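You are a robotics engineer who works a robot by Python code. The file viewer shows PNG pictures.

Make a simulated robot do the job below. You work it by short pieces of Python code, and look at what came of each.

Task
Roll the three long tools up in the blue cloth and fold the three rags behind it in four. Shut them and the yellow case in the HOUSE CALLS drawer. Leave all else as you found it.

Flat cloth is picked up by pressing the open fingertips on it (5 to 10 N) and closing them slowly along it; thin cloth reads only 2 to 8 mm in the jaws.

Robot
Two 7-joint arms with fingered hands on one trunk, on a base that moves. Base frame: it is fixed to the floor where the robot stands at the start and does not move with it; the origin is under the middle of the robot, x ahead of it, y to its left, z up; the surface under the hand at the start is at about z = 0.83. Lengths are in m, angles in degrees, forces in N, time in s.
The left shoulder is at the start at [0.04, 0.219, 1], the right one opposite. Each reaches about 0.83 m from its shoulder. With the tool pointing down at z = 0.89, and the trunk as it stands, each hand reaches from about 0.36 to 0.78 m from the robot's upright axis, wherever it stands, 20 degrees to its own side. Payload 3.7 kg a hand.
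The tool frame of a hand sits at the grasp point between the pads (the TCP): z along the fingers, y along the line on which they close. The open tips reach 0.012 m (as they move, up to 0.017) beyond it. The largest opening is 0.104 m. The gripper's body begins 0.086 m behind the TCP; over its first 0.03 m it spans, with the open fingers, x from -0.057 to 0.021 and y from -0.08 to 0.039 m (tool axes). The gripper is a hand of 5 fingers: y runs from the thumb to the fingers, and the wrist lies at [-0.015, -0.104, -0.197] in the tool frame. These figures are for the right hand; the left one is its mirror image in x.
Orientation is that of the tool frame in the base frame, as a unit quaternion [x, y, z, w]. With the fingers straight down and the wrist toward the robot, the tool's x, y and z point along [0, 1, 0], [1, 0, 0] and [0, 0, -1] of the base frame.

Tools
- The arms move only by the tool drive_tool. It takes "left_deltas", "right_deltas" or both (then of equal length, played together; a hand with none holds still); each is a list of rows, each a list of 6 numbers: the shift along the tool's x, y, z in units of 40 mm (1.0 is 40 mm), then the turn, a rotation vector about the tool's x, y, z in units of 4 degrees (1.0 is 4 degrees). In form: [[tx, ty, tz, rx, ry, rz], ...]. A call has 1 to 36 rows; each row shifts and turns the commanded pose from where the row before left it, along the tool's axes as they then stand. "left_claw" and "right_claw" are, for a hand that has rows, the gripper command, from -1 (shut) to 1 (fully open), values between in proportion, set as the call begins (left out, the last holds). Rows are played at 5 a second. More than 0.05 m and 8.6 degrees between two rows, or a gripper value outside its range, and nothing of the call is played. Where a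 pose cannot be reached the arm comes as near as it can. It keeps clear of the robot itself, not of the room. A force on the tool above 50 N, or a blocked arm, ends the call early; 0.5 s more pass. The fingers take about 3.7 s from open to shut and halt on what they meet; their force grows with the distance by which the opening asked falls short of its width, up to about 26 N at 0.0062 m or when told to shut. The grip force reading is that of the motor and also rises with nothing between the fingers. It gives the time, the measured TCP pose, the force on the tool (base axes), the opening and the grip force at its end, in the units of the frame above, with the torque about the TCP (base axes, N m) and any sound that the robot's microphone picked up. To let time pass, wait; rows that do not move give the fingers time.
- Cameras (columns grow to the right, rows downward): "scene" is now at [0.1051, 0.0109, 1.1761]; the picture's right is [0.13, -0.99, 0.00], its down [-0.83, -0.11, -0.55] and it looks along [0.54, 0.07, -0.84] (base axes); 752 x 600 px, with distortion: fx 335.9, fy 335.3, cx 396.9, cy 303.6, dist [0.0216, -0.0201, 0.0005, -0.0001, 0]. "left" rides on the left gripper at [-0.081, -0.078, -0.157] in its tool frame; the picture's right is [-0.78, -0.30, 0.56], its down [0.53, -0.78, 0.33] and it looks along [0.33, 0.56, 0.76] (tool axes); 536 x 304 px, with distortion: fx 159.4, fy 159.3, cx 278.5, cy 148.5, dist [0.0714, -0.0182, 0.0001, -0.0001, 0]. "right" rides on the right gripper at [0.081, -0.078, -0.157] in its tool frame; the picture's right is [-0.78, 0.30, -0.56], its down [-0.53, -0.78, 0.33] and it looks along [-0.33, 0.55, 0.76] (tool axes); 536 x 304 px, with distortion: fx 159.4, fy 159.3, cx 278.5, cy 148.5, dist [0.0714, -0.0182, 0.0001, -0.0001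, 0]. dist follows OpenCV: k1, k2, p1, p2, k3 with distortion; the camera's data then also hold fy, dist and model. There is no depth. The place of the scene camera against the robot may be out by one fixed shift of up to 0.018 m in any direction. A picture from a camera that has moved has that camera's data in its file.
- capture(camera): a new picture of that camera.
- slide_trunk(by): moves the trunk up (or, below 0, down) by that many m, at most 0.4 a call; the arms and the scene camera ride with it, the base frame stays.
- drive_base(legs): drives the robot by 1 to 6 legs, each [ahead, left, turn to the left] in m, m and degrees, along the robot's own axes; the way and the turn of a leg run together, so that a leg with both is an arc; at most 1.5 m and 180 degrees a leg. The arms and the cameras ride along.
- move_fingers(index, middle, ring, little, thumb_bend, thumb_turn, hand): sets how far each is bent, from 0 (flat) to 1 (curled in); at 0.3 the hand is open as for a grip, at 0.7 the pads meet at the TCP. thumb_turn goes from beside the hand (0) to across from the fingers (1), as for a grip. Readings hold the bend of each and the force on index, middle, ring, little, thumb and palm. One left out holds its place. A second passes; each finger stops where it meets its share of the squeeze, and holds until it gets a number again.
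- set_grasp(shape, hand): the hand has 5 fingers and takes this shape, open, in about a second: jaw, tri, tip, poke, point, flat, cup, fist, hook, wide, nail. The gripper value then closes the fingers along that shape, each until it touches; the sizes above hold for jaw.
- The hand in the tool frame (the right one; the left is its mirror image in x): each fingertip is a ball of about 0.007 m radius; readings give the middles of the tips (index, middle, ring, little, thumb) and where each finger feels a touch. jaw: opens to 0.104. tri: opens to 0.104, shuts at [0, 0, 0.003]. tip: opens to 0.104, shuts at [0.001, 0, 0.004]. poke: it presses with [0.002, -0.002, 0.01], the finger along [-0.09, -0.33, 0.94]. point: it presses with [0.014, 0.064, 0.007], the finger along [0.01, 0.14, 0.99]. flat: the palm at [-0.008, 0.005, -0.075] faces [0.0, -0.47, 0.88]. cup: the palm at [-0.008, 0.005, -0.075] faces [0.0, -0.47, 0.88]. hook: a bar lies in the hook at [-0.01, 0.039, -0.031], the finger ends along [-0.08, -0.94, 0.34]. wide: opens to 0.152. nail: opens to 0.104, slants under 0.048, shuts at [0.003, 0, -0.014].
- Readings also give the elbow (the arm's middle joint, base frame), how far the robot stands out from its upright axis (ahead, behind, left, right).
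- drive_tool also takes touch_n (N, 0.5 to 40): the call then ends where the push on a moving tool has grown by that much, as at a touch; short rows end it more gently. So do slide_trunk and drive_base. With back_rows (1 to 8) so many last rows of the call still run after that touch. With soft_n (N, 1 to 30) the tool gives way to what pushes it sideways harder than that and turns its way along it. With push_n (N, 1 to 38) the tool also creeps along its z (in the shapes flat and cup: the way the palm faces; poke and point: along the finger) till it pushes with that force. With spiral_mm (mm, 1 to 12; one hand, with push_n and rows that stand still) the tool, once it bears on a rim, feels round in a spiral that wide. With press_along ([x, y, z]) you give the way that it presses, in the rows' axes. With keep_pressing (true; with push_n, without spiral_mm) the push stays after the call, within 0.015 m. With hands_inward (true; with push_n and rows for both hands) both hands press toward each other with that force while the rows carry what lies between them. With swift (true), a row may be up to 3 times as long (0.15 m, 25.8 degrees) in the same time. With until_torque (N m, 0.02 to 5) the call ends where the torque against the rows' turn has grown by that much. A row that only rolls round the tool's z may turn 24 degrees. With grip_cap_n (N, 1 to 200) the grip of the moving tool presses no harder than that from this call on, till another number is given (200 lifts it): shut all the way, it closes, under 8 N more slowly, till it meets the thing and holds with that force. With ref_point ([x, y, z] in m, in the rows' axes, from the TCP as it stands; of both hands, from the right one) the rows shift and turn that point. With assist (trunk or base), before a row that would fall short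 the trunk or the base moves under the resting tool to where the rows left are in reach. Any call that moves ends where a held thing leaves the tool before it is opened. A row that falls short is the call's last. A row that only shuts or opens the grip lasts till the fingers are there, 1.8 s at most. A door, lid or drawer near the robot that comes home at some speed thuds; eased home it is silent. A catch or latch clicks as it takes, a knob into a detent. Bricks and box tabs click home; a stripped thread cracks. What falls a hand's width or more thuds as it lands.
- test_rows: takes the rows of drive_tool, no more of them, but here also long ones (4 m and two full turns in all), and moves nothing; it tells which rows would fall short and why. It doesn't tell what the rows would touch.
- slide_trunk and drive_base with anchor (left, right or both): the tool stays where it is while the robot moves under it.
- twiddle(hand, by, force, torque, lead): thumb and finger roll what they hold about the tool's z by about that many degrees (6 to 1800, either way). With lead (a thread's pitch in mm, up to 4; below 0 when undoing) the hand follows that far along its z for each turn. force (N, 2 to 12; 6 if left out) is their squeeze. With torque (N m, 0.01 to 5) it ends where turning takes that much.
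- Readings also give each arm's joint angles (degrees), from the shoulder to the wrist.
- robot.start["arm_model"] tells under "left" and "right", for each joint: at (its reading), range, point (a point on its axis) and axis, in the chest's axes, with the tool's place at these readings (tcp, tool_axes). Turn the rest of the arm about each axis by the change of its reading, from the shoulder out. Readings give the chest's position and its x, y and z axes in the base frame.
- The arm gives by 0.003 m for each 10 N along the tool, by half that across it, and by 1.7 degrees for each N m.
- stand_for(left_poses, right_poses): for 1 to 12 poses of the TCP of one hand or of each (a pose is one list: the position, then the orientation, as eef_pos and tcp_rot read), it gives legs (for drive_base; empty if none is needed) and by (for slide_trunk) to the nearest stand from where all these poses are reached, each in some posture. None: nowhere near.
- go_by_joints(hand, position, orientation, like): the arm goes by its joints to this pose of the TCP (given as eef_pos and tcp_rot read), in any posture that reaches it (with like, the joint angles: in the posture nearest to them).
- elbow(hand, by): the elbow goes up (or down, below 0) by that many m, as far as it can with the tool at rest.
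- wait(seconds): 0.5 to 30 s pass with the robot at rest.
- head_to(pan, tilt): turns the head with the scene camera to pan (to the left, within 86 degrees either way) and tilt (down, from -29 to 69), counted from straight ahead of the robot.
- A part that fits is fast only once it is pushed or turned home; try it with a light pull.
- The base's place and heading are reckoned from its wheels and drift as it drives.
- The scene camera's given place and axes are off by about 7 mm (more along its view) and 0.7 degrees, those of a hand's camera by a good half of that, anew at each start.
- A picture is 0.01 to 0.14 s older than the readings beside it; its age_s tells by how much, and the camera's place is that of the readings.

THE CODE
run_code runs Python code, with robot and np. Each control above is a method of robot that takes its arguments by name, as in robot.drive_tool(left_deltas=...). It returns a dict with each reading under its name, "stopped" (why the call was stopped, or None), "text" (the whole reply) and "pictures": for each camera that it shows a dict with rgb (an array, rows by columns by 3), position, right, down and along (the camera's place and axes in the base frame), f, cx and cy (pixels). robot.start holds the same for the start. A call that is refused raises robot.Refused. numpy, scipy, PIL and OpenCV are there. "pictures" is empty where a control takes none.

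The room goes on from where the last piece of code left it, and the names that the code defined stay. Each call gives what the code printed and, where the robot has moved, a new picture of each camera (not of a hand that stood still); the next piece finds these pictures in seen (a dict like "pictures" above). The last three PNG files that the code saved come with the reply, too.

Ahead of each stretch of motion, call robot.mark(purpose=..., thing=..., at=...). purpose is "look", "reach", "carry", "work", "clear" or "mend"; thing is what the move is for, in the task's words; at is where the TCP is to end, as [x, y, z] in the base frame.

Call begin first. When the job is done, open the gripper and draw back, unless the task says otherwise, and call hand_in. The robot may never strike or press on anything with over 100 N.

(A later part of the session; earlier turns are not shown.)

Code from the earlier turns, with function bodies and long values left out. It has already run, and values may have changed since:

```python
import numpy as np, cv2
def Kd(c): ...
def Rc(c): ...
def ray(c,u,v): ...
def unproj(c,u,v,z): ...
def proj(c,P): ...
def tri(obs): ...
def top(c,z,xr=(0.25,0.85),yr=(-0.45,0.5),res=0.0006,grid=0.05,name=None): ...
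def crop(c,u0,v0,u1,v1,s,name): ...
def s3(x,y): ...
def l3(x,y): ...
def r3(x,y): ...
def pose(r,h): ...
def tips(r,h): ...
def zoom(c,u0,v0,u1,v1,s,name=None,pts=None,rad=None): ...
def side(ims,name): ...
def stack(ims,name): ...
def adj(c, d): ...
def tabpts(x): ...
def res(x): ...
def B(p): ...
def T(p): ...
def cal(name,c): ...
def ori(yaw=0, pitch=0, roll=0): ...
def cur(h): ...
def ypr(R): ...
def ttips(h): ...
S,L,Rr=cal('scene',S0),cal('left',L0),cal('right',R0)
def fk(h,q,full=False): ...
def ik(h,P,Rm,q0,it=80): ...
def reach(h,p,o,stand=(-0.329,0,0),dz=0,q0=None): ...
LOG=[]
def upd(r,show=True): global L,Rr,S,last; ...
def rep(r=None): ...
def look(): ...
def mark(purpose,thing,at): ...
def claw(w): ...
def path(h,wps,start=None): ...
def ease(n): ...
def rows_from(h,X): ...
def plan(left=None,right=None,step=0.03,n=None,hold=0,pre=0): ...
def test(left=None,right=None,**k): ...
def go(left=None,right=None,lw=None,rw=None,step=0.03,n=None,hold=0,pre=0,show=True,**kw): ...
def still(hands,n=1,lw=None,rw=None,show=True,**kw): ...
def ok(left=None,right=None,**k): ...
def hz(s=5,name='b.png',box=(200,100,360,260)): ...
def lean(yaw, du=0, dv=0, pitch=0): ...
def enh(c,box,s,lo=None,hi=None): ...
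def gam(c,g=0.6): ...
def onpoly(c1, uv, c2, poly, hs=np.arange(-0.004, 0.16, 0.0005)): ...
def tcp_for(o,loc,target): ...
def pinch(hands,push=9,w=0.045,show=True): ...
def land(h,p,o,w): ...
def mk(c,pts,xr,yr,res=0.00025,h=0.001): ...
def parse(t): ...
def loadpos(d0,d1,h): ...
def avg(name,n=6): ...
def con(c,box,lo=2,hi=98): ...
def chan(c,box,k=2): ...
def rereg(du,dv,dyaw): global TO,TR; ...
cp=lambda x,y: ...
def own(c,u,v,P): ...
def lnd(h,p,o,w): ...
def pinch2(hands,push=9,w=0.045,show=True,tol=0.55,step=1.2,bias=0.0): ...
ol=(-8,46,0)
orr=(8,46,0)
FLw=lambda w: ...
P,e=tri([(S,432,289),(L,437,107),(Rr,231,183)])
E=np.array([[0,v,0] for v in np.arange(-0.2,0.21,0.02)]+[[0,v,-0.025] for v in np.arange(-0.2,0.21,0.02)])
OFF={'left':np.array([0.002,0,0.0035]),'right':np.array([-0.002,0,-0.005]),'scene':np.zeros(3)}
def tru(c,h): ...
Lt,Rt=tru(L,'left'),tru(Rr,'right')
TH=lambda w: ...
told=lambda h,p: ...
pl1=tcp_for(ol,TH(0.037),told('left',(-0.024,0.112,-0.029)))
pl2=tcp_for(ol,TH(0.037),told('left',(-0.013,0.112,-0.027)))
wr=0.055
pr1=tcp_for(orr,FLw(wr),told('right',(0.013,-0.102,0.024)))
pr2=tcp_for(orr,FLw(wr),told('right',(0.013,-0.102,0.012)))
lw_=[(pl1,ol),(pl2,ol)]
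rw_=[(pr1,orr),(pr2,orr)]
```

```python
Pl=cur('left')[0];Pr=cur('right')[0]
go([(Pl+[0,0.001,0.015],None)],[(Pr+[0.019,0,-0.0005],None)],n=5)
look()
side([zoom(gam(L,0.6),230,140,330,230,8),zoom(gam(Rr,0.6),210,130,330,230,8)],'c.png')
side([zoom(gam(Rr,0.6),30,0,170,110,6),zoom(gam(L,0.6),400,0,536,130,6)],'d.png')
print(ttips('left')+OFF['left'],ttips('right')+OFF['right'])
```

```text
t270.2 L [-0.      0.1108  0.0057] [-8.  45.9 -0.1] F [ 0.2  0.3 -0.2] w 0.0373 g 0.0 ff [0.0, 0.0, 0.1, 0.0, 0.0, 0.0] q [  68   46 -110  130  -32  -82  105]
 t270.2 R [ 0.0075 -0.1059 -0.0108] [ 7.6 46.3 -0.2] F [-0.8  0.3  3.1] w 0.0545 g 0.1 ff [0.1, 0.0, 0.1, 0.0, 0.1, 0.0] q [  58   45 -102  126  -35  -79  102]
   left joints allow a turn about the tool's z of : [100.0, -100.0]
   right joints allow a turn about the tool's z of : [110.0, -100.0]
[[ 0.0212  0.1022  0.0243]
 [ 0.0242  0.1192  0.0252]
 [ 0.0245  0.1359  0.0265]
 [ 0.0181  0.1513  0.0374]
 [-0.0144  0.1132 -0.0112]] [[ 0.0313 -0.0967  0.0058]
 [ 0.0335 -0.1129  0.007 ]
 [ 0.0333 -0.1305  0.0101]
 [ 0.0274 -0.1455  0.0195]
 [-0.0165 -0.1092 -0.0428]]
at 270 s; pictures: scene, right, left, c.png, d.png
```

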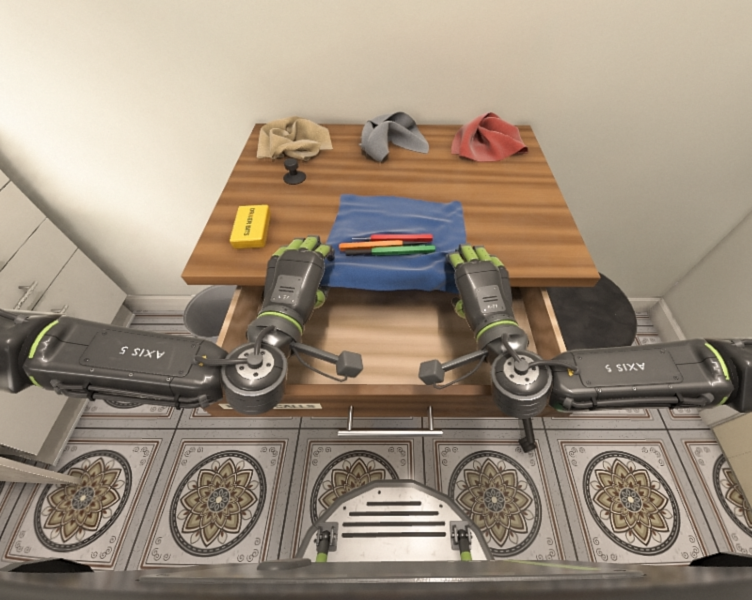

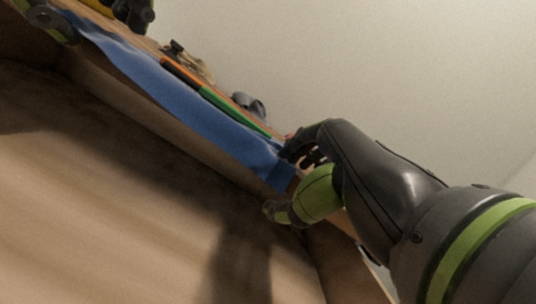

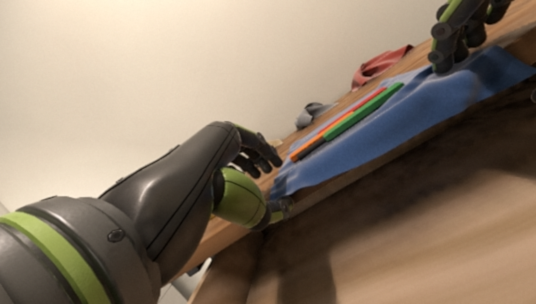

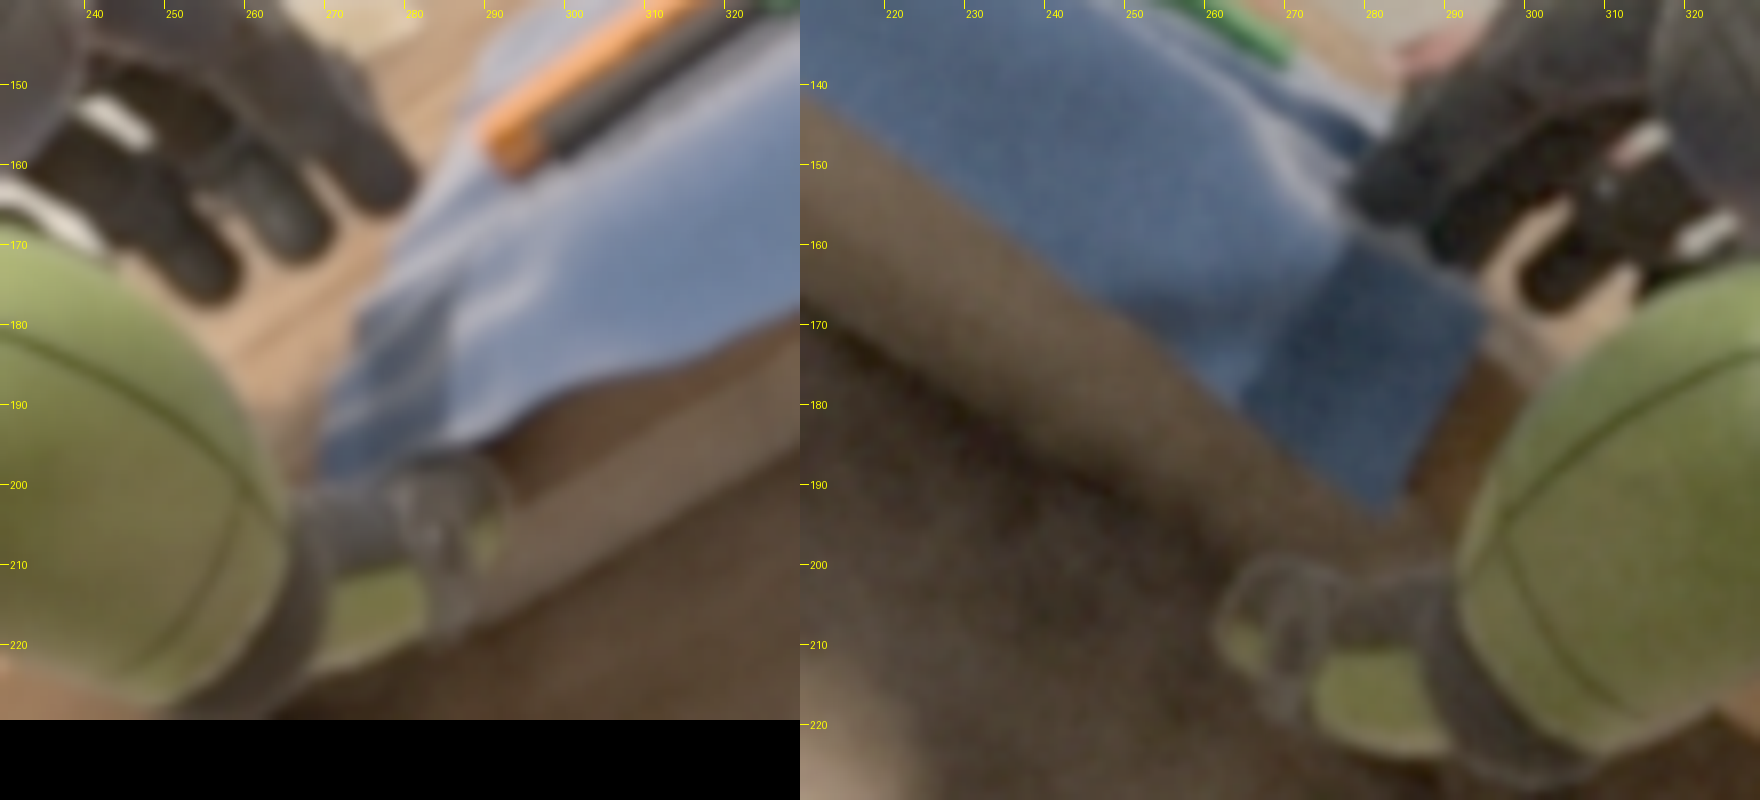

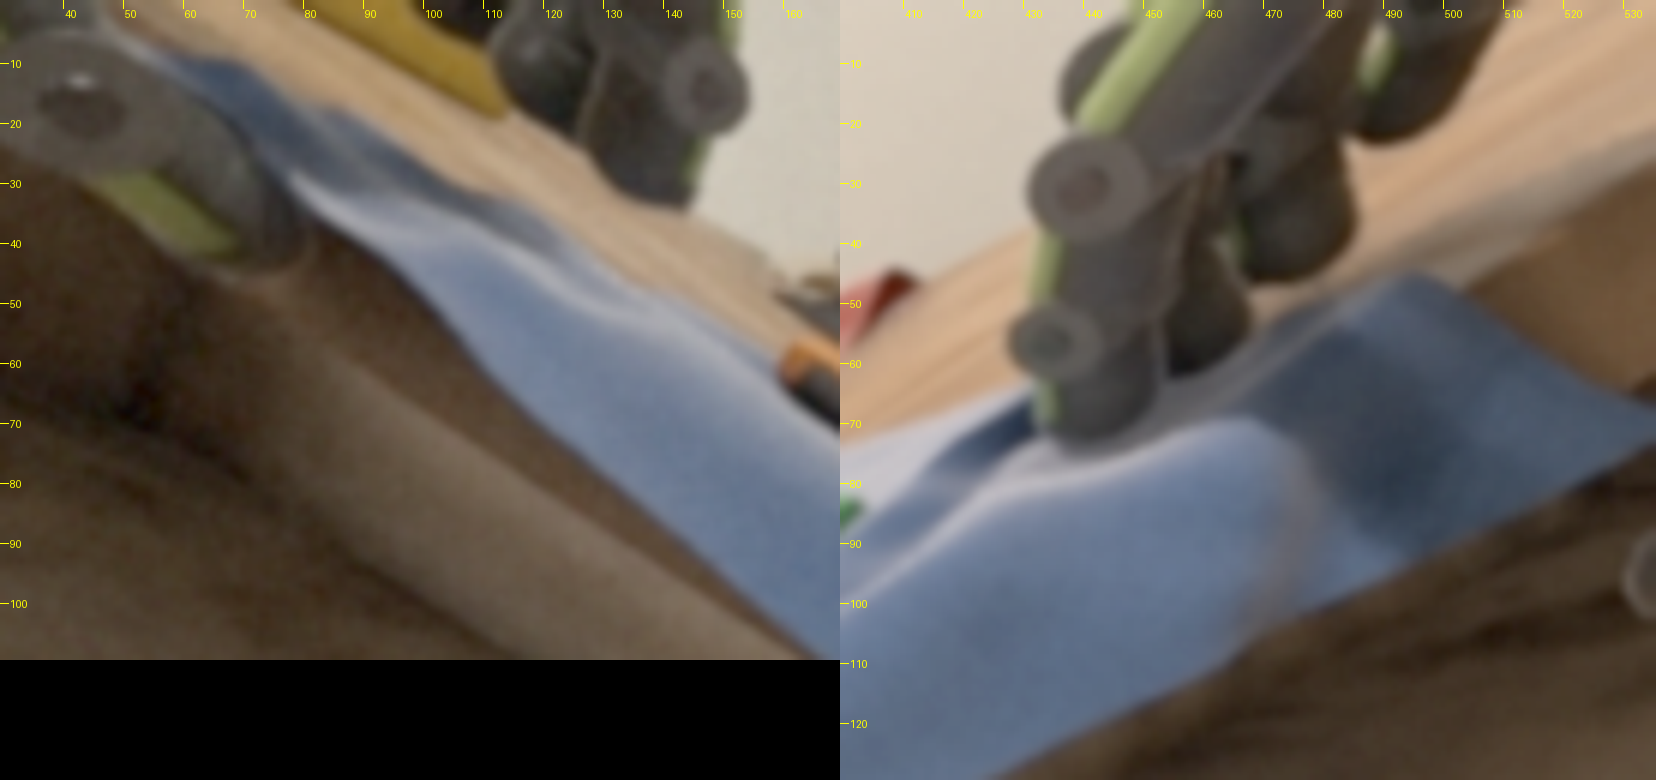

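```python
def lin(h,dp,n):
    R=cur(h)[1]; d=R.inv().apply(np.array(dp,float))/n/0.04
    return [[float(d[0]),float(d[1]),float(d[2]),0,0,0]]*n
Z=[[0.]*6]
r=robot.drive_tool(left_deltas=lin('left',[-0.012,0.0,-0.006],6)+Z*2,right_deltas=lin('right',[0.004,0,0.004],2)+lin('right',[0.0,0,0.028],6),left_claw=-1); LOG.append(r['text']); upd(r)
look()
side([zoom(gam(L,0.6),230,140,330,230,8),zoom(gam(Rr,0.6),210,130,330,230,8)],'c.png')
side([zoom(gam(Rr,0.6),30,0,170,110,6),zoom(gam(L,0.6),400,0,536,130,6)],'d.png')
print(ttips('left')+OFF['left'],ttips('right')+OFF['right'])
```

```text
t272.3 L [-0.0122  0.1105  0.0013] [-8.  46.2 -0.1] F [-0.1  0.4  3.8] w 0.0 g 18.9 ff [0.1, 0.1, 0.0, 0.0, 0.0, 0.2] q [  66   46 -111  131  -34  -84  105]
 t272.3 R [ 0.0113 -0.1064  0.0199] [ 7.6 46.1 -0.1] F [-0.1  0.2  0.6] w 0.0545 g 0.0 ff [0.1, 0.0, 0.0, 0.0, 0.0, 0.0] q [  62   46 -100  130  -30  -79   99]
   left joints allow a turn about the tool's z of : [100.0, -100.0]
   right joints allow a turn about the tool's z of : [100.0, -100.0]
[[-0.0041  0.1019  0.0054]
 [ 0.0004  0.1214  0.0077]
 [-0.0049  0.1367  0.0067]
 [-0.0119  0.1552  0.0141]
 [-0.0117  0.1114 -0.0029]] [[ 0.0352 -0.0972  0.0364]
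 [ 0.0374 -0.1134  0.0376]
 [ 0.0372 -0.131   0.0406]
 [ 0.0313 -0.146   0.0501]
 [-0.0128 -0.1096 -0.012 ]]
at 272 s; pictures: scene, right, left, c.png, d.png
```

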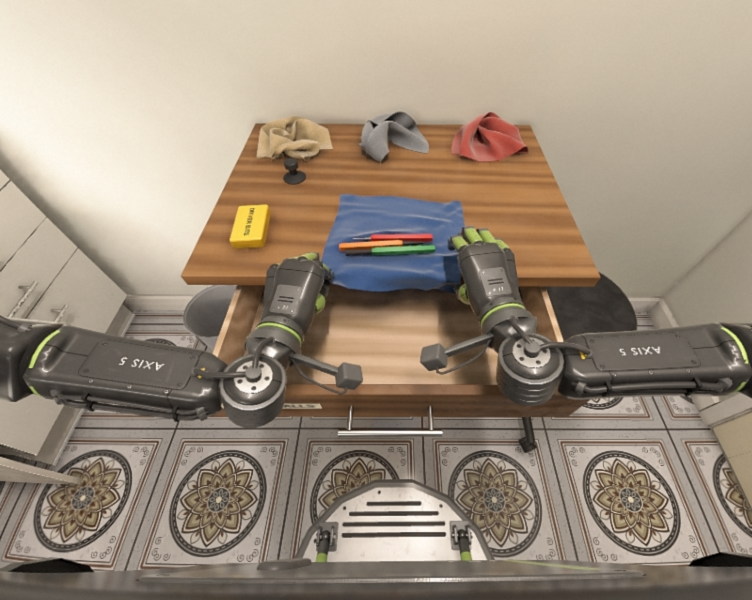

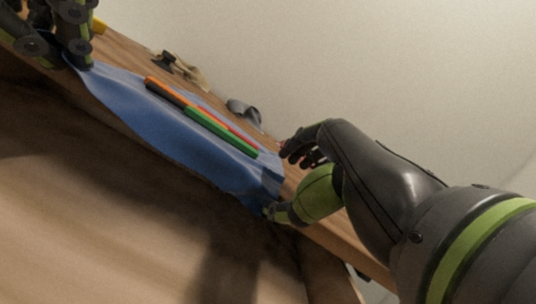

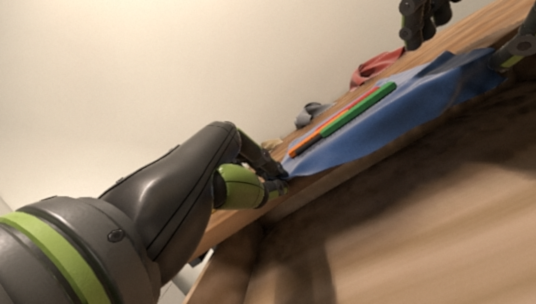

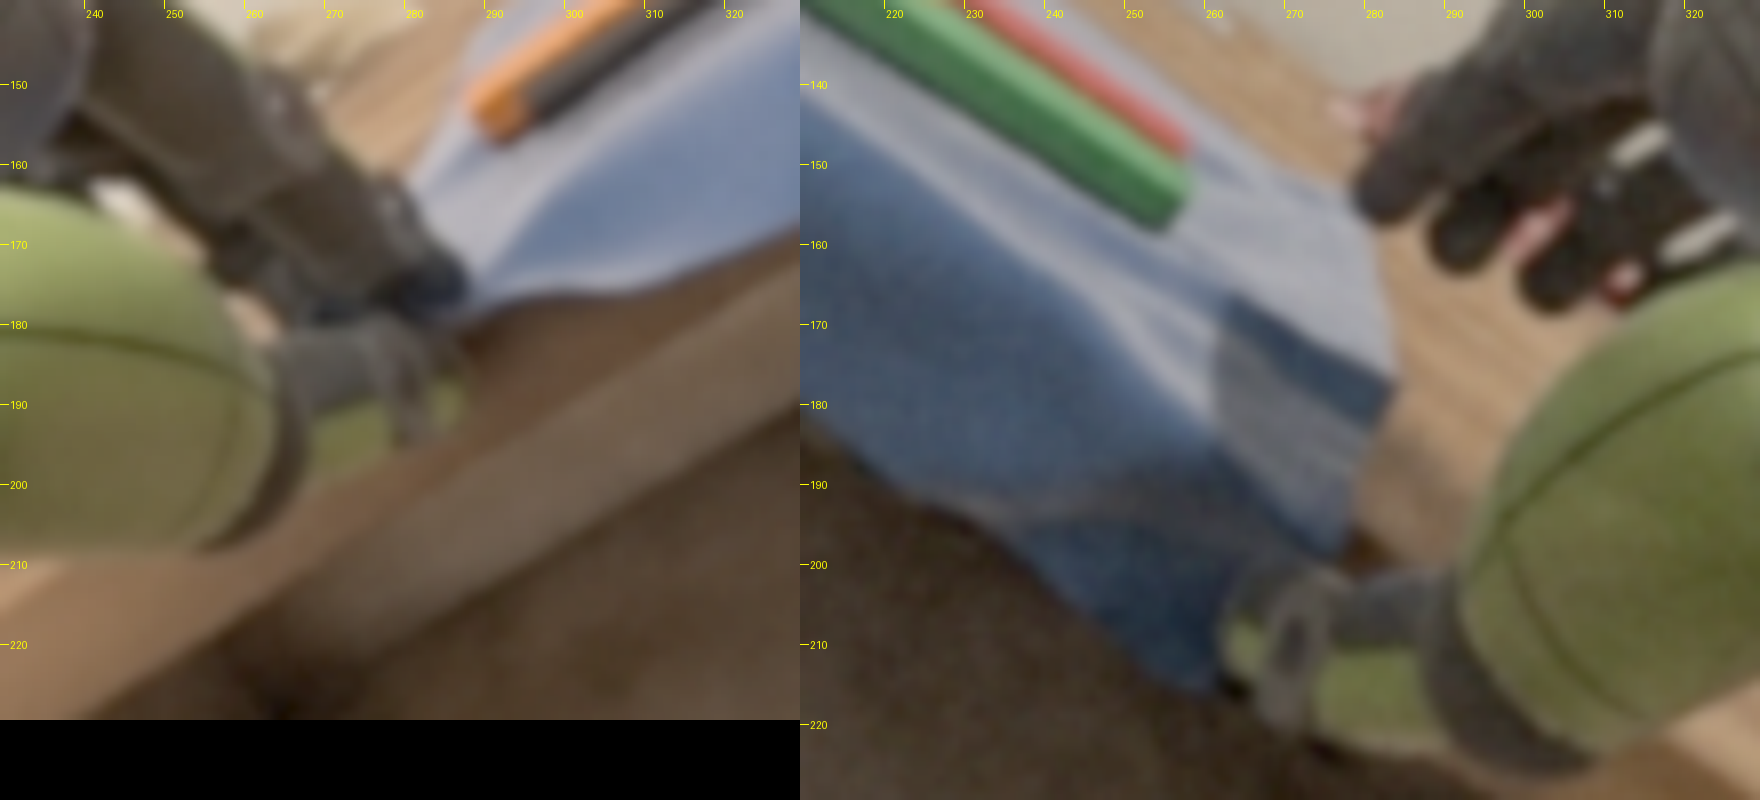

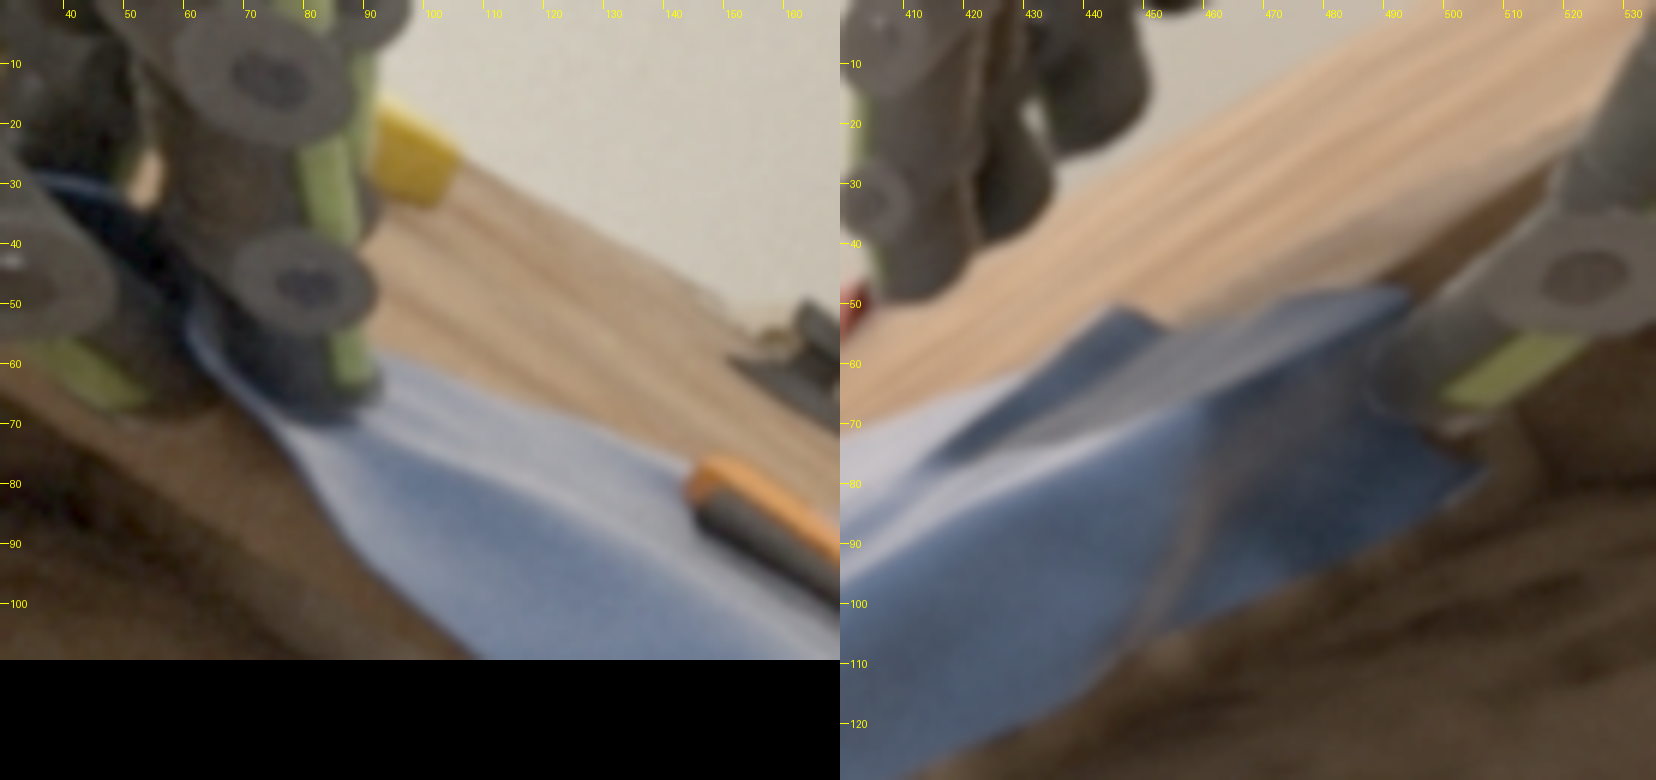

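```python
wr=0.085
pa=tcp_for(orr,FLw(wr),told('right',(0.040,-0.104,0.040)))
pb=tcp_for(orr,FLw(wr),told('right',(0.052,-0.104,0.012)))
print(pa,pb)
Pl=cur('left')[0]
lw_=[(Pl+[0,0,0.004],None)]
rw_=[(pa,orr),(pb,orr)]
if ok(lw_,rw_,step=0.012):
    go(lw_,rw_,rw=wr,n=7)
    go(None,[(pb+[0,0,-0.009],None)],n=3,touch_n=2.5)
    Pr=cur('right')[0]
    go(None,[(Pr+[0.024,0,-0.0005],None)],n=5)
look()
side([zoom(gam(L,0.6),400,0,536,130,6),zoom(gam(Rr,0.6),210,120,340,240,7)],'c.png')
print(ttips('right')+OFF['right'])
```

```text
[ 0.0051 -0.1092  0.0122] [ 0.0171 -0.1092 -0.0158]
 t274.6 L [-0.0122  0.1107  0.0035] [-8.  45.9 -0.1] F [-0.   0.2  0.3] w 0.0 g 25.2 ff [0.1, 0.1, 0.0, 0.0, 0.0, 0.1] q [  66   46 -111  131  -33  -84  105]
 t274.6 R [ 0.0172 -0.1089 -0.0163] [ 8.1 46.1 -0.1] F [-0.3  0.2  0.6] w 0.0848 g 0.2 ff [0.1, 0.1, 0.1, 0.0, 0.0, 0.0] q [  58   46 -101  124  -35  -76  103]
   left joints allow a turn about the tool's z of : [100.0, -100.0]
   right joints allow a turn about the tool's z of : [110.0, -100.0]
STOPPED: stopped in row 3 (right hand): the force on the tool changed by as much as was asked; the commanded pose now lies on the row's line, as far along as the tool got
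 t276.0 L [-0.0123  0.1109  0.0036] [-8.  45.9 -0.1] F [0.1 0.1 0.3] w 0.0 g 25.6 ff [0.0, 0.1, 0.0, 0.0, 0.0, 0.1] q [  66   46 -111  131  -33  -84  105]
 t276.0 R [ 0.0175 -0.1088 -0.022 ] [ 8.  46.3 -0. ] F [-0.3  0.   2.3] w 0.0845 g 0.0 ff [0.0, 0.1, 0.0, 0.1, 0.0, 0.0] q [  58   45 -103  123  -36  -76  104]
   right joints allow a turn about the tool's z of : [110.0, -100.0]
   stopped in row 3 (right hand) : the force on the tool changed by as much as was asked; the commanded pose now lies on the row's line, as far along as the tool got
 t277.4 L [-0.0125  0.1109  0.0037] [-8.  45.9 -0.1] F [-0.   0.1  0.3] w 0.0 g 25.6 ff [0.1, 0.0, 0.0, 0.0, 0.0, 0.0] q [  66   46 -111  131  -33  -84  105]
 t277.4 R [ 0.0405 -0.1084 -0.0214] [ 8.  46.5 -0. ] F [-1.1  0.2  3.6] w 0.084 g 0.1 ff [0.0, 0.1, 0.0, 0.0, 0.0, 0.1] q [  59   44 -101  119  -34  -73  105]
   right joints allow a turn about the tool's z of : [120.0, -320.0]
[[ 0.0744 -0.097   0.007 ]
 [ 0.0762 -0.1127  0.0065]
 [ 0.076  -0.1317  0.0099]
 [ 0.0662 -0.1466  0.0173]
 [ 0.0055 -0.114  -0.0651]]
at 277 s; pictures: scene, right, c.png
```

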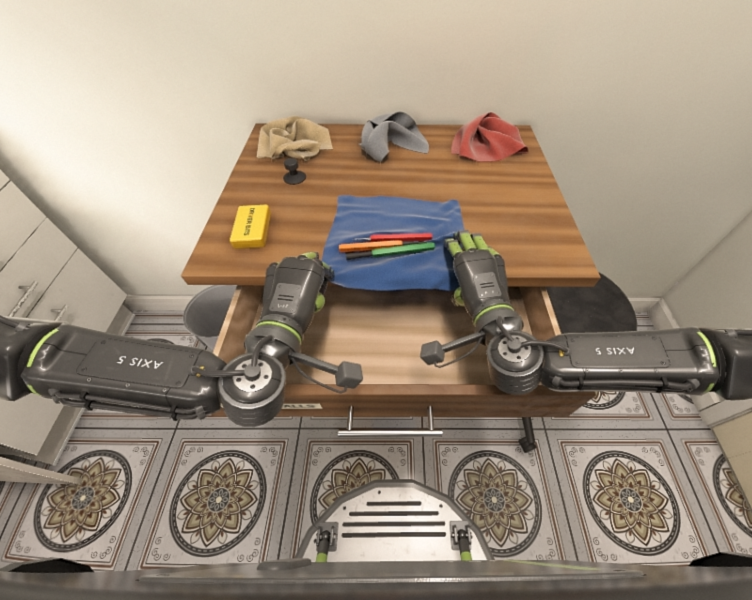

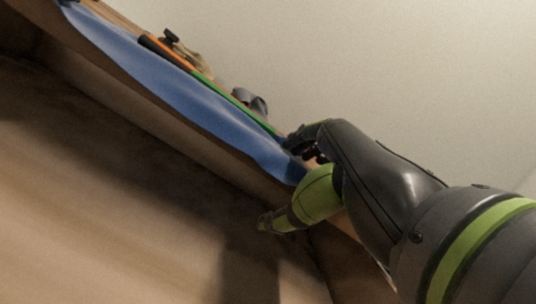

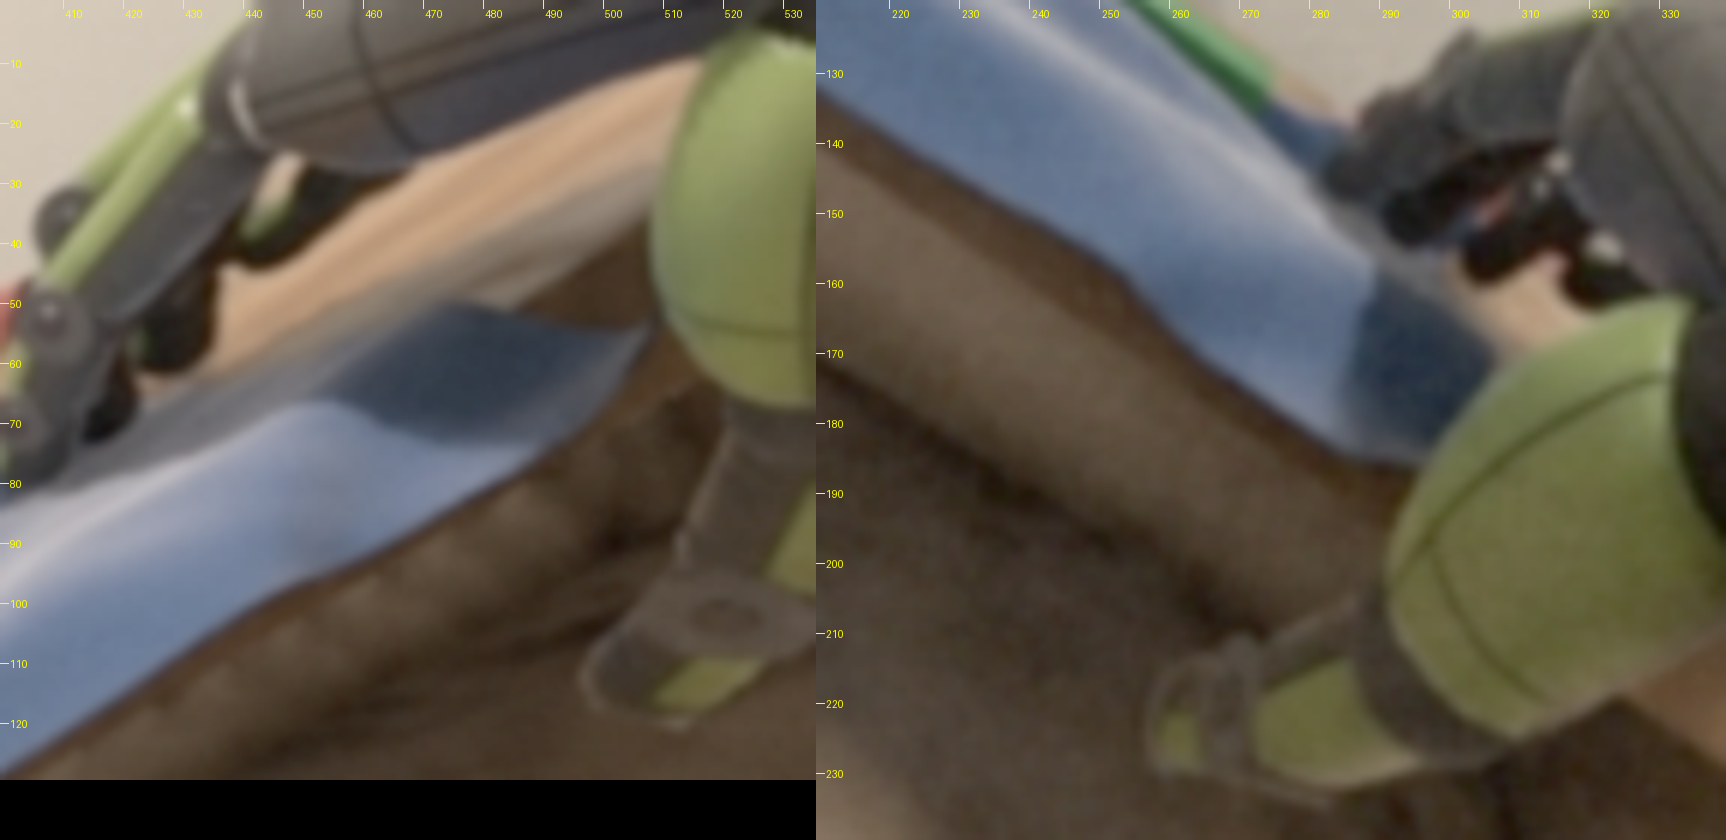

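```python
import inspect
look()
print(cur('left'),cur('right'))
print(ttips('left'),ttips('right'))
from PIL import Image
Image.fromarray(S['rgb']).save('s.png');Image.fromarray(Rr['rgb']).resize((1072,608)).save('r.png');Image.fromarray(L['rgb']).resize((1072,608)).save('l.png')
```

```text
(array([-0.0125,  0.1109,  0.0037]), Rotation.from_matrix(array([[ 0.1388,  0.6891,  0.7112],
                            [ 0.9903, -0.0959, -0.1003],
                            [-0.0009,  0.7183, -0.6958]]))) (array([ 0.0405, -0.1084, -0.0214]), Rotation.from_matrix(array([[-0.1397,  0.6821,  0.7178],
                            [ 0.9902,  0.0965,  0.101 ],
                            [-0.0004,  0.7249, -0.6888]])))
[[-0.0057  0.1037  0.0044]
 [-0.0036  0.1211  0.0053]
 [-0.0114  0.1363  0.0032]
 [-0.0143  0.1556  0.013 ]
 [-0.0109  0.1138  0.0013]] [[ 0.0764 -0.097   0.012 ]
 [ 0.0782 -0.1127  0.0115]
 [ 0.078  -0.1317  0.0149]
 [ 0.0682 -0.1466  0.0223]
 [ 0.0075 -0.114  -0.0601]]
at 277 s; pictures: s.png, r.png, l.png
```

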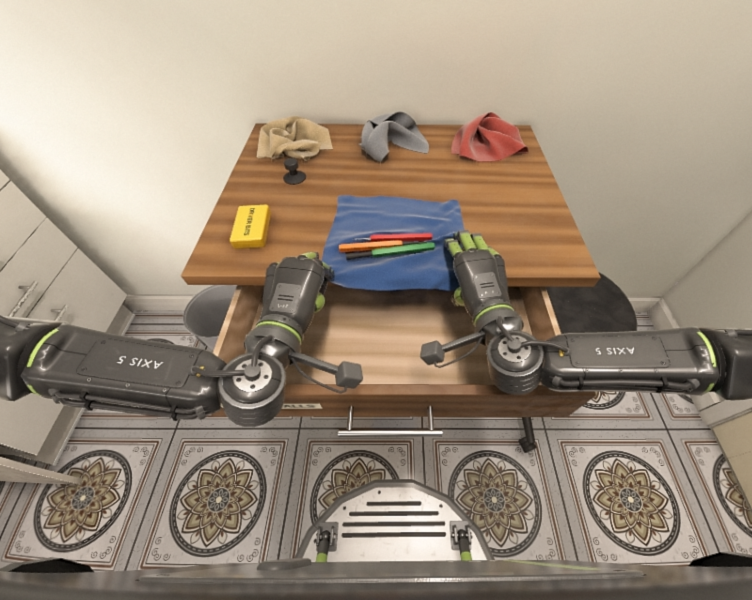

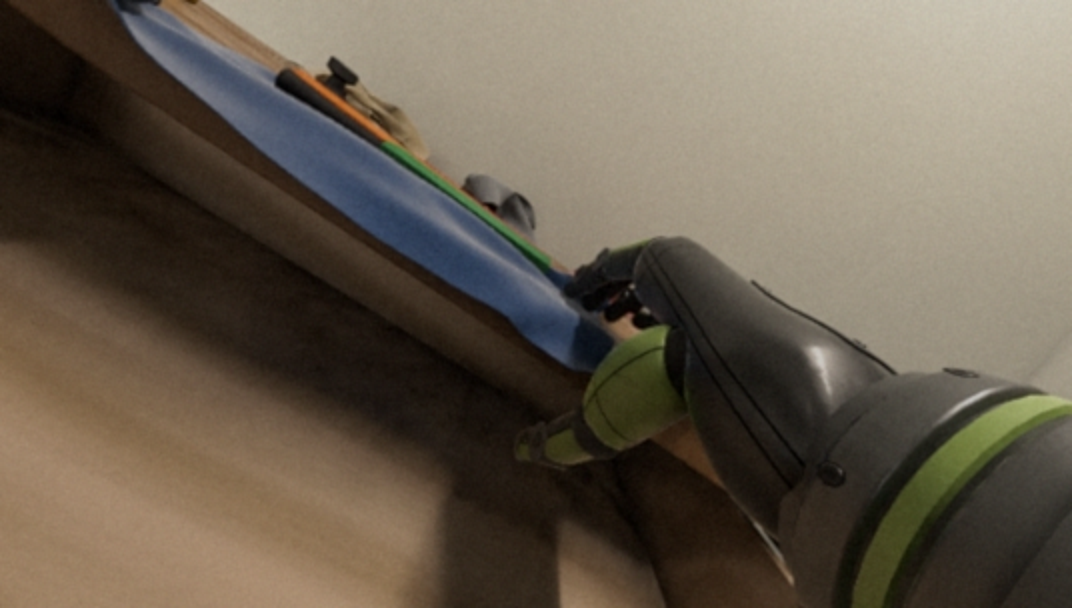

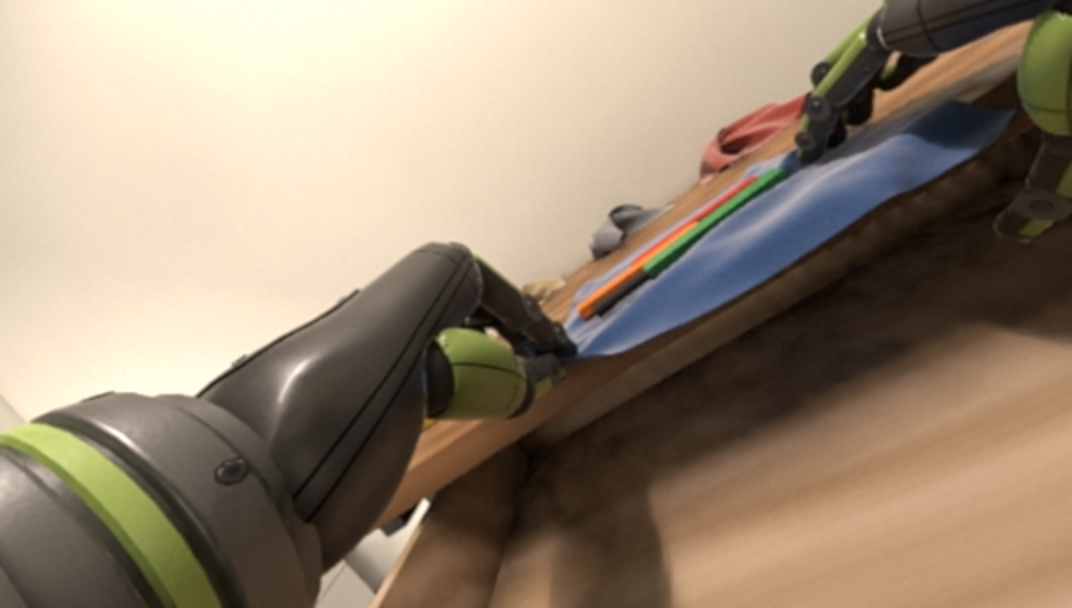

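```python
Lt=tru(L,'left');Rt=tru(Rr,'right')
a=zoom(gam(L,0.6),440,20,536,130,7)
b=zoom(gam(Rr,0.6),240,120,336,230,7)
print(type(a))
try:
    side([a,b],'z.png')
except Exception as e: print(e)
c=zoom(S,400,220,500,320,8,name='zs.png')
print(tri([(Lt,506.5,56),(Rt,297,186)]))
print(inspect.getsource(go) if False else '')
print(FLw(0.037),TH(0.037),FLw(0.085),TH(0.085),FLw(0.0),TH(0.0))
```

```text
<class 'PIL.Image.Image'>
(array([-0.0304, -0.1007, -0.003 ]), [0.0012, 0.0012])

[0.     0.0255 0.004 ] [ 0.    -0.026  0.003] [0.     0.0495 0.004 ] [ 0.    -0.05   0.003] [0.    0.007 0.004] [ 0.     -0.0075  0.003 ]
at 277 s; pictures: z.png, zs.png
```

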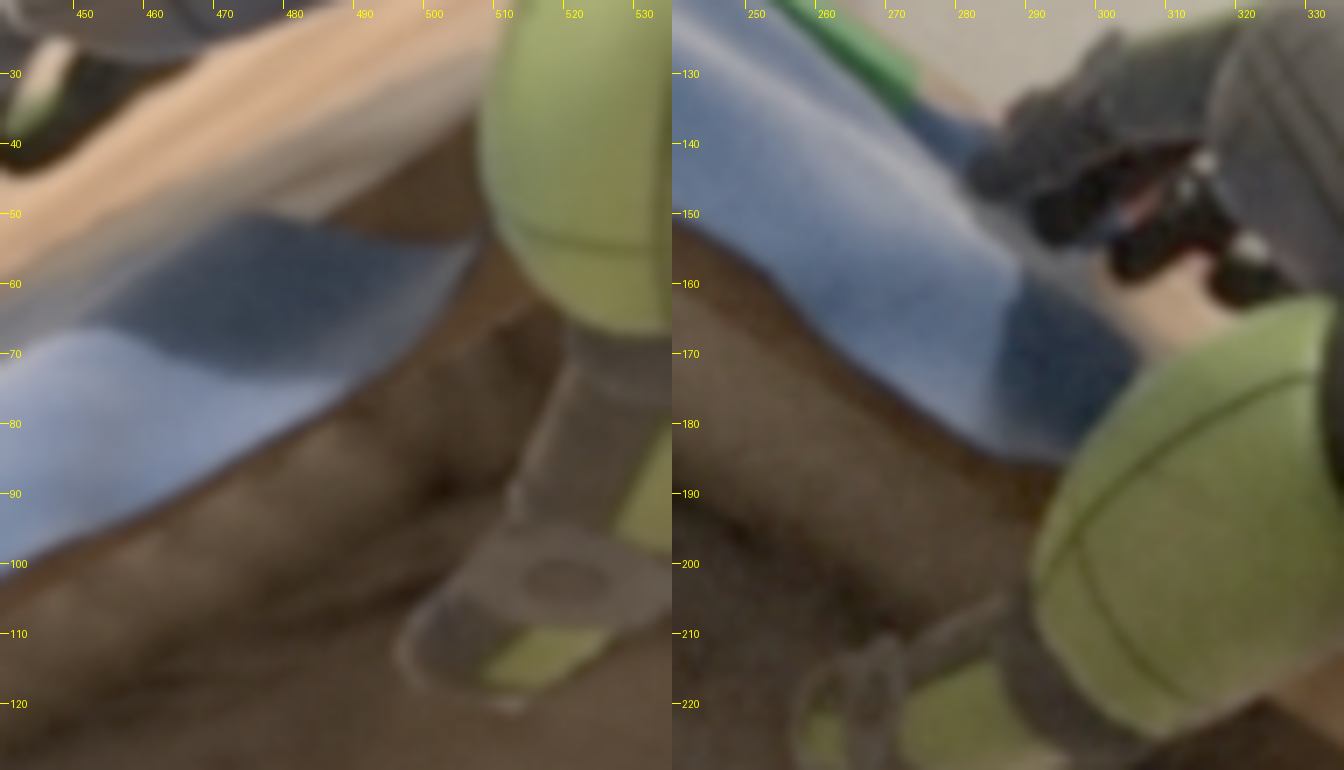

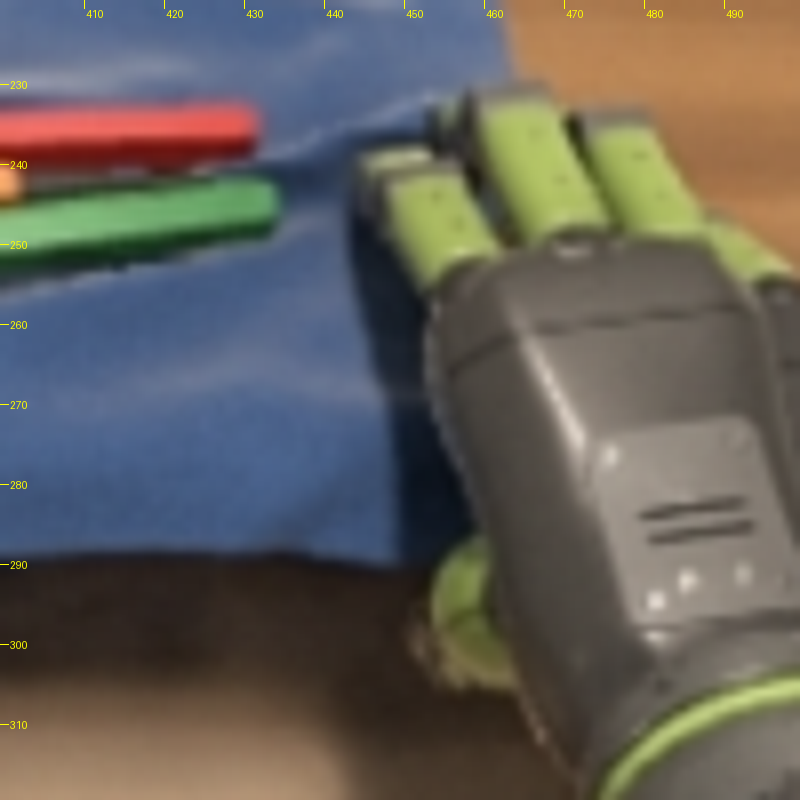

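```python
print(tri([(Lt,489,74),(Rt,285,184),(S,448,289.5)]))
r=ray(Lt,506.5,54)
print(r)
o_,d_=r
for v in (-0.11,-0.115,-0.12,-0.125):
    t=(v-o_[1])/d_[1];print(o_+t*d_)
for px in [(475,50),(483,51)]:
  o_,d_=ray(Lt,*px)
  for v in (-0.115,-0.12):
    t=(v-o_[1])/d_[1];print(px,o_+t*d_)
```

```text
(array([-0.0197, -0.0951, -0.0109]), [0.0006, 0.0012, 0.0018])
(array([-0.1851,  0.0504,  0.0618]), array([ 0.686 , -0.6731, -0.2763]))
[-0.0216 -0.11   -0.0041]
[-0.0166 -0.115  -0.0061]
[-0.0115 -0.12   -0.0082]
[-0.0064 -0.125  -0.0102]
(475, 50) [ 0.0032 -0.115   0.0055]
(475, 50) [ 0.0089 -0.12    0.0038]
(483, 51) [-0.0022 -0.115   0.0023]
(483, 51) [ 0.0033 -0.12    0.0005]
at 277 s; pictures: none, as the robot has not moved
```

```python
oR=cur('right')[1]
p1=tcp_for(oR,TH(0.042),np.array([-0.0145,-0.106,-0.030]))
p2=tcp_for(oR,TH(0.042),np.array([-0.0125,-0.106,-0.011]))
print(p1,p2,told('right',p1),told('right',p2))
p0=cur('right')[0]
mark('reach','blue cloth',told('right',p2))
r=go(right=[(p0+np.array([-0.003,0,0.012]),oR),(told('right',p1)+np.array([-0.003,0,0.002]),oR)],rw=0.042,step=0.010,hold=2)
print(ttips('right'))
look()
Lt=tru(L,'left');Rt=tru(Rr,'right')
side([zoom(gam(L,0.6),440,10,536,120,7),zoom(gam(Rr,0.6),240,120,336,230,7)],'z.png')
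```

```text
Traceback (most recent call last):
  File "code114", line 2, in <module>
    p1=tcp_for(oR,TH(0.042),np.array([-0.0145,-0.106,-0.030]))
  File "code41", line 2, in tcp_for
    def tcp_for(o,loc,target): return np.array(target,float)-ori(*o).apply(loc)
                                                             ~~~^^^^
TypeError: Single rotation is not subscriptable.
at 277 s; pictures: none, as the robot has not moved
```

```python
oR=(8,46,0)
p1=tcp_for(oR,TH(0.042),np.array([-0.0145,-0.106,-0.030]))
p2=tcp_for(oR,TH(0.042),np.array([-0.0125,-0.106,-0.011]))
print(p1,p2,told('right',p1),told('right',p2))
p0=cur('right')[0]
try:
    print(plan(right=[(p0+np.array([-0.003,0,0.012]),oR),(told('right',p1)+np.array([-0.003,0,0.002]),oR)],step=0.010,hold=2))
except Exception as e: print('E',e)
import dis
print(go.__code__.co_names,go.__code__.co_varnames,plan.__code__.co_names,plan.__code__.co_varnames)
```

```text
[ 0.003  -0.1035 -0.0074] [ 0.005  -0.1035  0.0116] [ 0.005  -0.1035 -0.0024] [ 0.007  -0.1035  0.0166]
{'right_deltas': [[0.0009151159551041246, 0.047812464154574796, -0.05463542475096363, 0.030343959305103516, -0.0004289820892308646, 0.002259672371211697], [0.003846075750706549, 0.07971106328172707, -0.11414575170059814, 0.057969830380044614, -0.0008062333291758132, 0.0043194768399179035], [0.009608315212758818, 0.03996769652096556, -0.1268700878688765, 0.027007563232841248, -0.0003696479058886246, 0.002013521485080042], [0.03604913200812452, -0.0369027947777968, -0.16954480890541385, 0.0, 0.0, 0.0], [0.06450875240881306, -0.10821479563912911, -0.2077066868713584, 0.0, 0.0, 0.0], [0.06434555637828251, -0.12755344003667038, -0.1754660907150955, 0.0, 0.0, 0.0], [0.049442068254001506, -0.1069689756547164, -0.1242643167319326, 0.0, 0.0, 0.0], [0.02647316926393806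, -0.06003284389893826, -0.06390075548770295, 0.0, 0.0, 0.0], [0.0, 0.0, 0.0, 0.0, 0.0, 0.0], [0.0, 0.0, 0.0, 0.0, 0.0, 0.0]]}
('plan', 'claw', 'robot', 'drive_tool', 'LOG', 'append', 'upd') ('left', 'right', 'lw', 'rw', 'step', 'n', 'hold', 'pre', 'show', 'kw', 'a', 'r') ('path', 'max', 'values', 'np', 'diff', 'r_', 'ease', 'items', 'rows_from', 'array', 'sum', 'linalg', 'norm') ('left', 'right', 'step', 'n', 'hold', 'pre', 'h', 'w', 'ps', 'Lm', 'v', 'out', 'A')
at 277 s; pictures: none, as the robot has not moved
```

```python
mark('reach','blue cloth',told('right',p2))
r=go(right=[(p0+np.array([-0.003,0,0.014]),oR),(told('right',p1)+np.array([-0.003,0,0.005]),oR)],rw=0.042,step=0.010,hold=2)
print(ttips('right'))
look()
Lt=tru(L,'left');Rt=tru(Rr,'right')
side([zoom(gam(L,0.6),440,10,536,120,7),zoom(gam(Rr,0.6),240,120,336,230,7)],'z.png')
```

```text
STOPPED: stopped in row 8 (right hand): the held thing left the tool; the commanded pose is now the measured one
 t279.4 L [-0.0122  0.1108  0.0033] [-8.  45.9 -0.1] F [0.1 0.2 0.5] w 0.0 g 25.8 ff [0.0, 0.0, 0.0, 0.0, 0.1, 0.0] q [  66   46 -111  131  -33  -84  105]
 t279.4 R [ 0.0077 -0.1043  0.0021] [ 8.  45.8  0.2] F [-0.1  0.3  0.3] w 0.0413 g 0.0 ff [0.0, 0.0, 0.0, 0.0, 0.1, 0.1] q [  59   46 -101  128  -32  -78  100]
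   right joints allow a turn about the tool's z of : [100.0, -100.0]
   stopped in row 8 (right hand) : the held thing left the tool; the commanded pose is now the measured one
[[ 0.0288 -0.0951  0.0193]
 [ 0.0315 -0.1123  0.0192]
 [ 0.0318 -0.1278  0.0228]
 [ 0.0265 -0.144   0.0323]
 [-0.0105 -0.1065 -0.0215]]
at 280 s; pictures: scene, right, z.png
```

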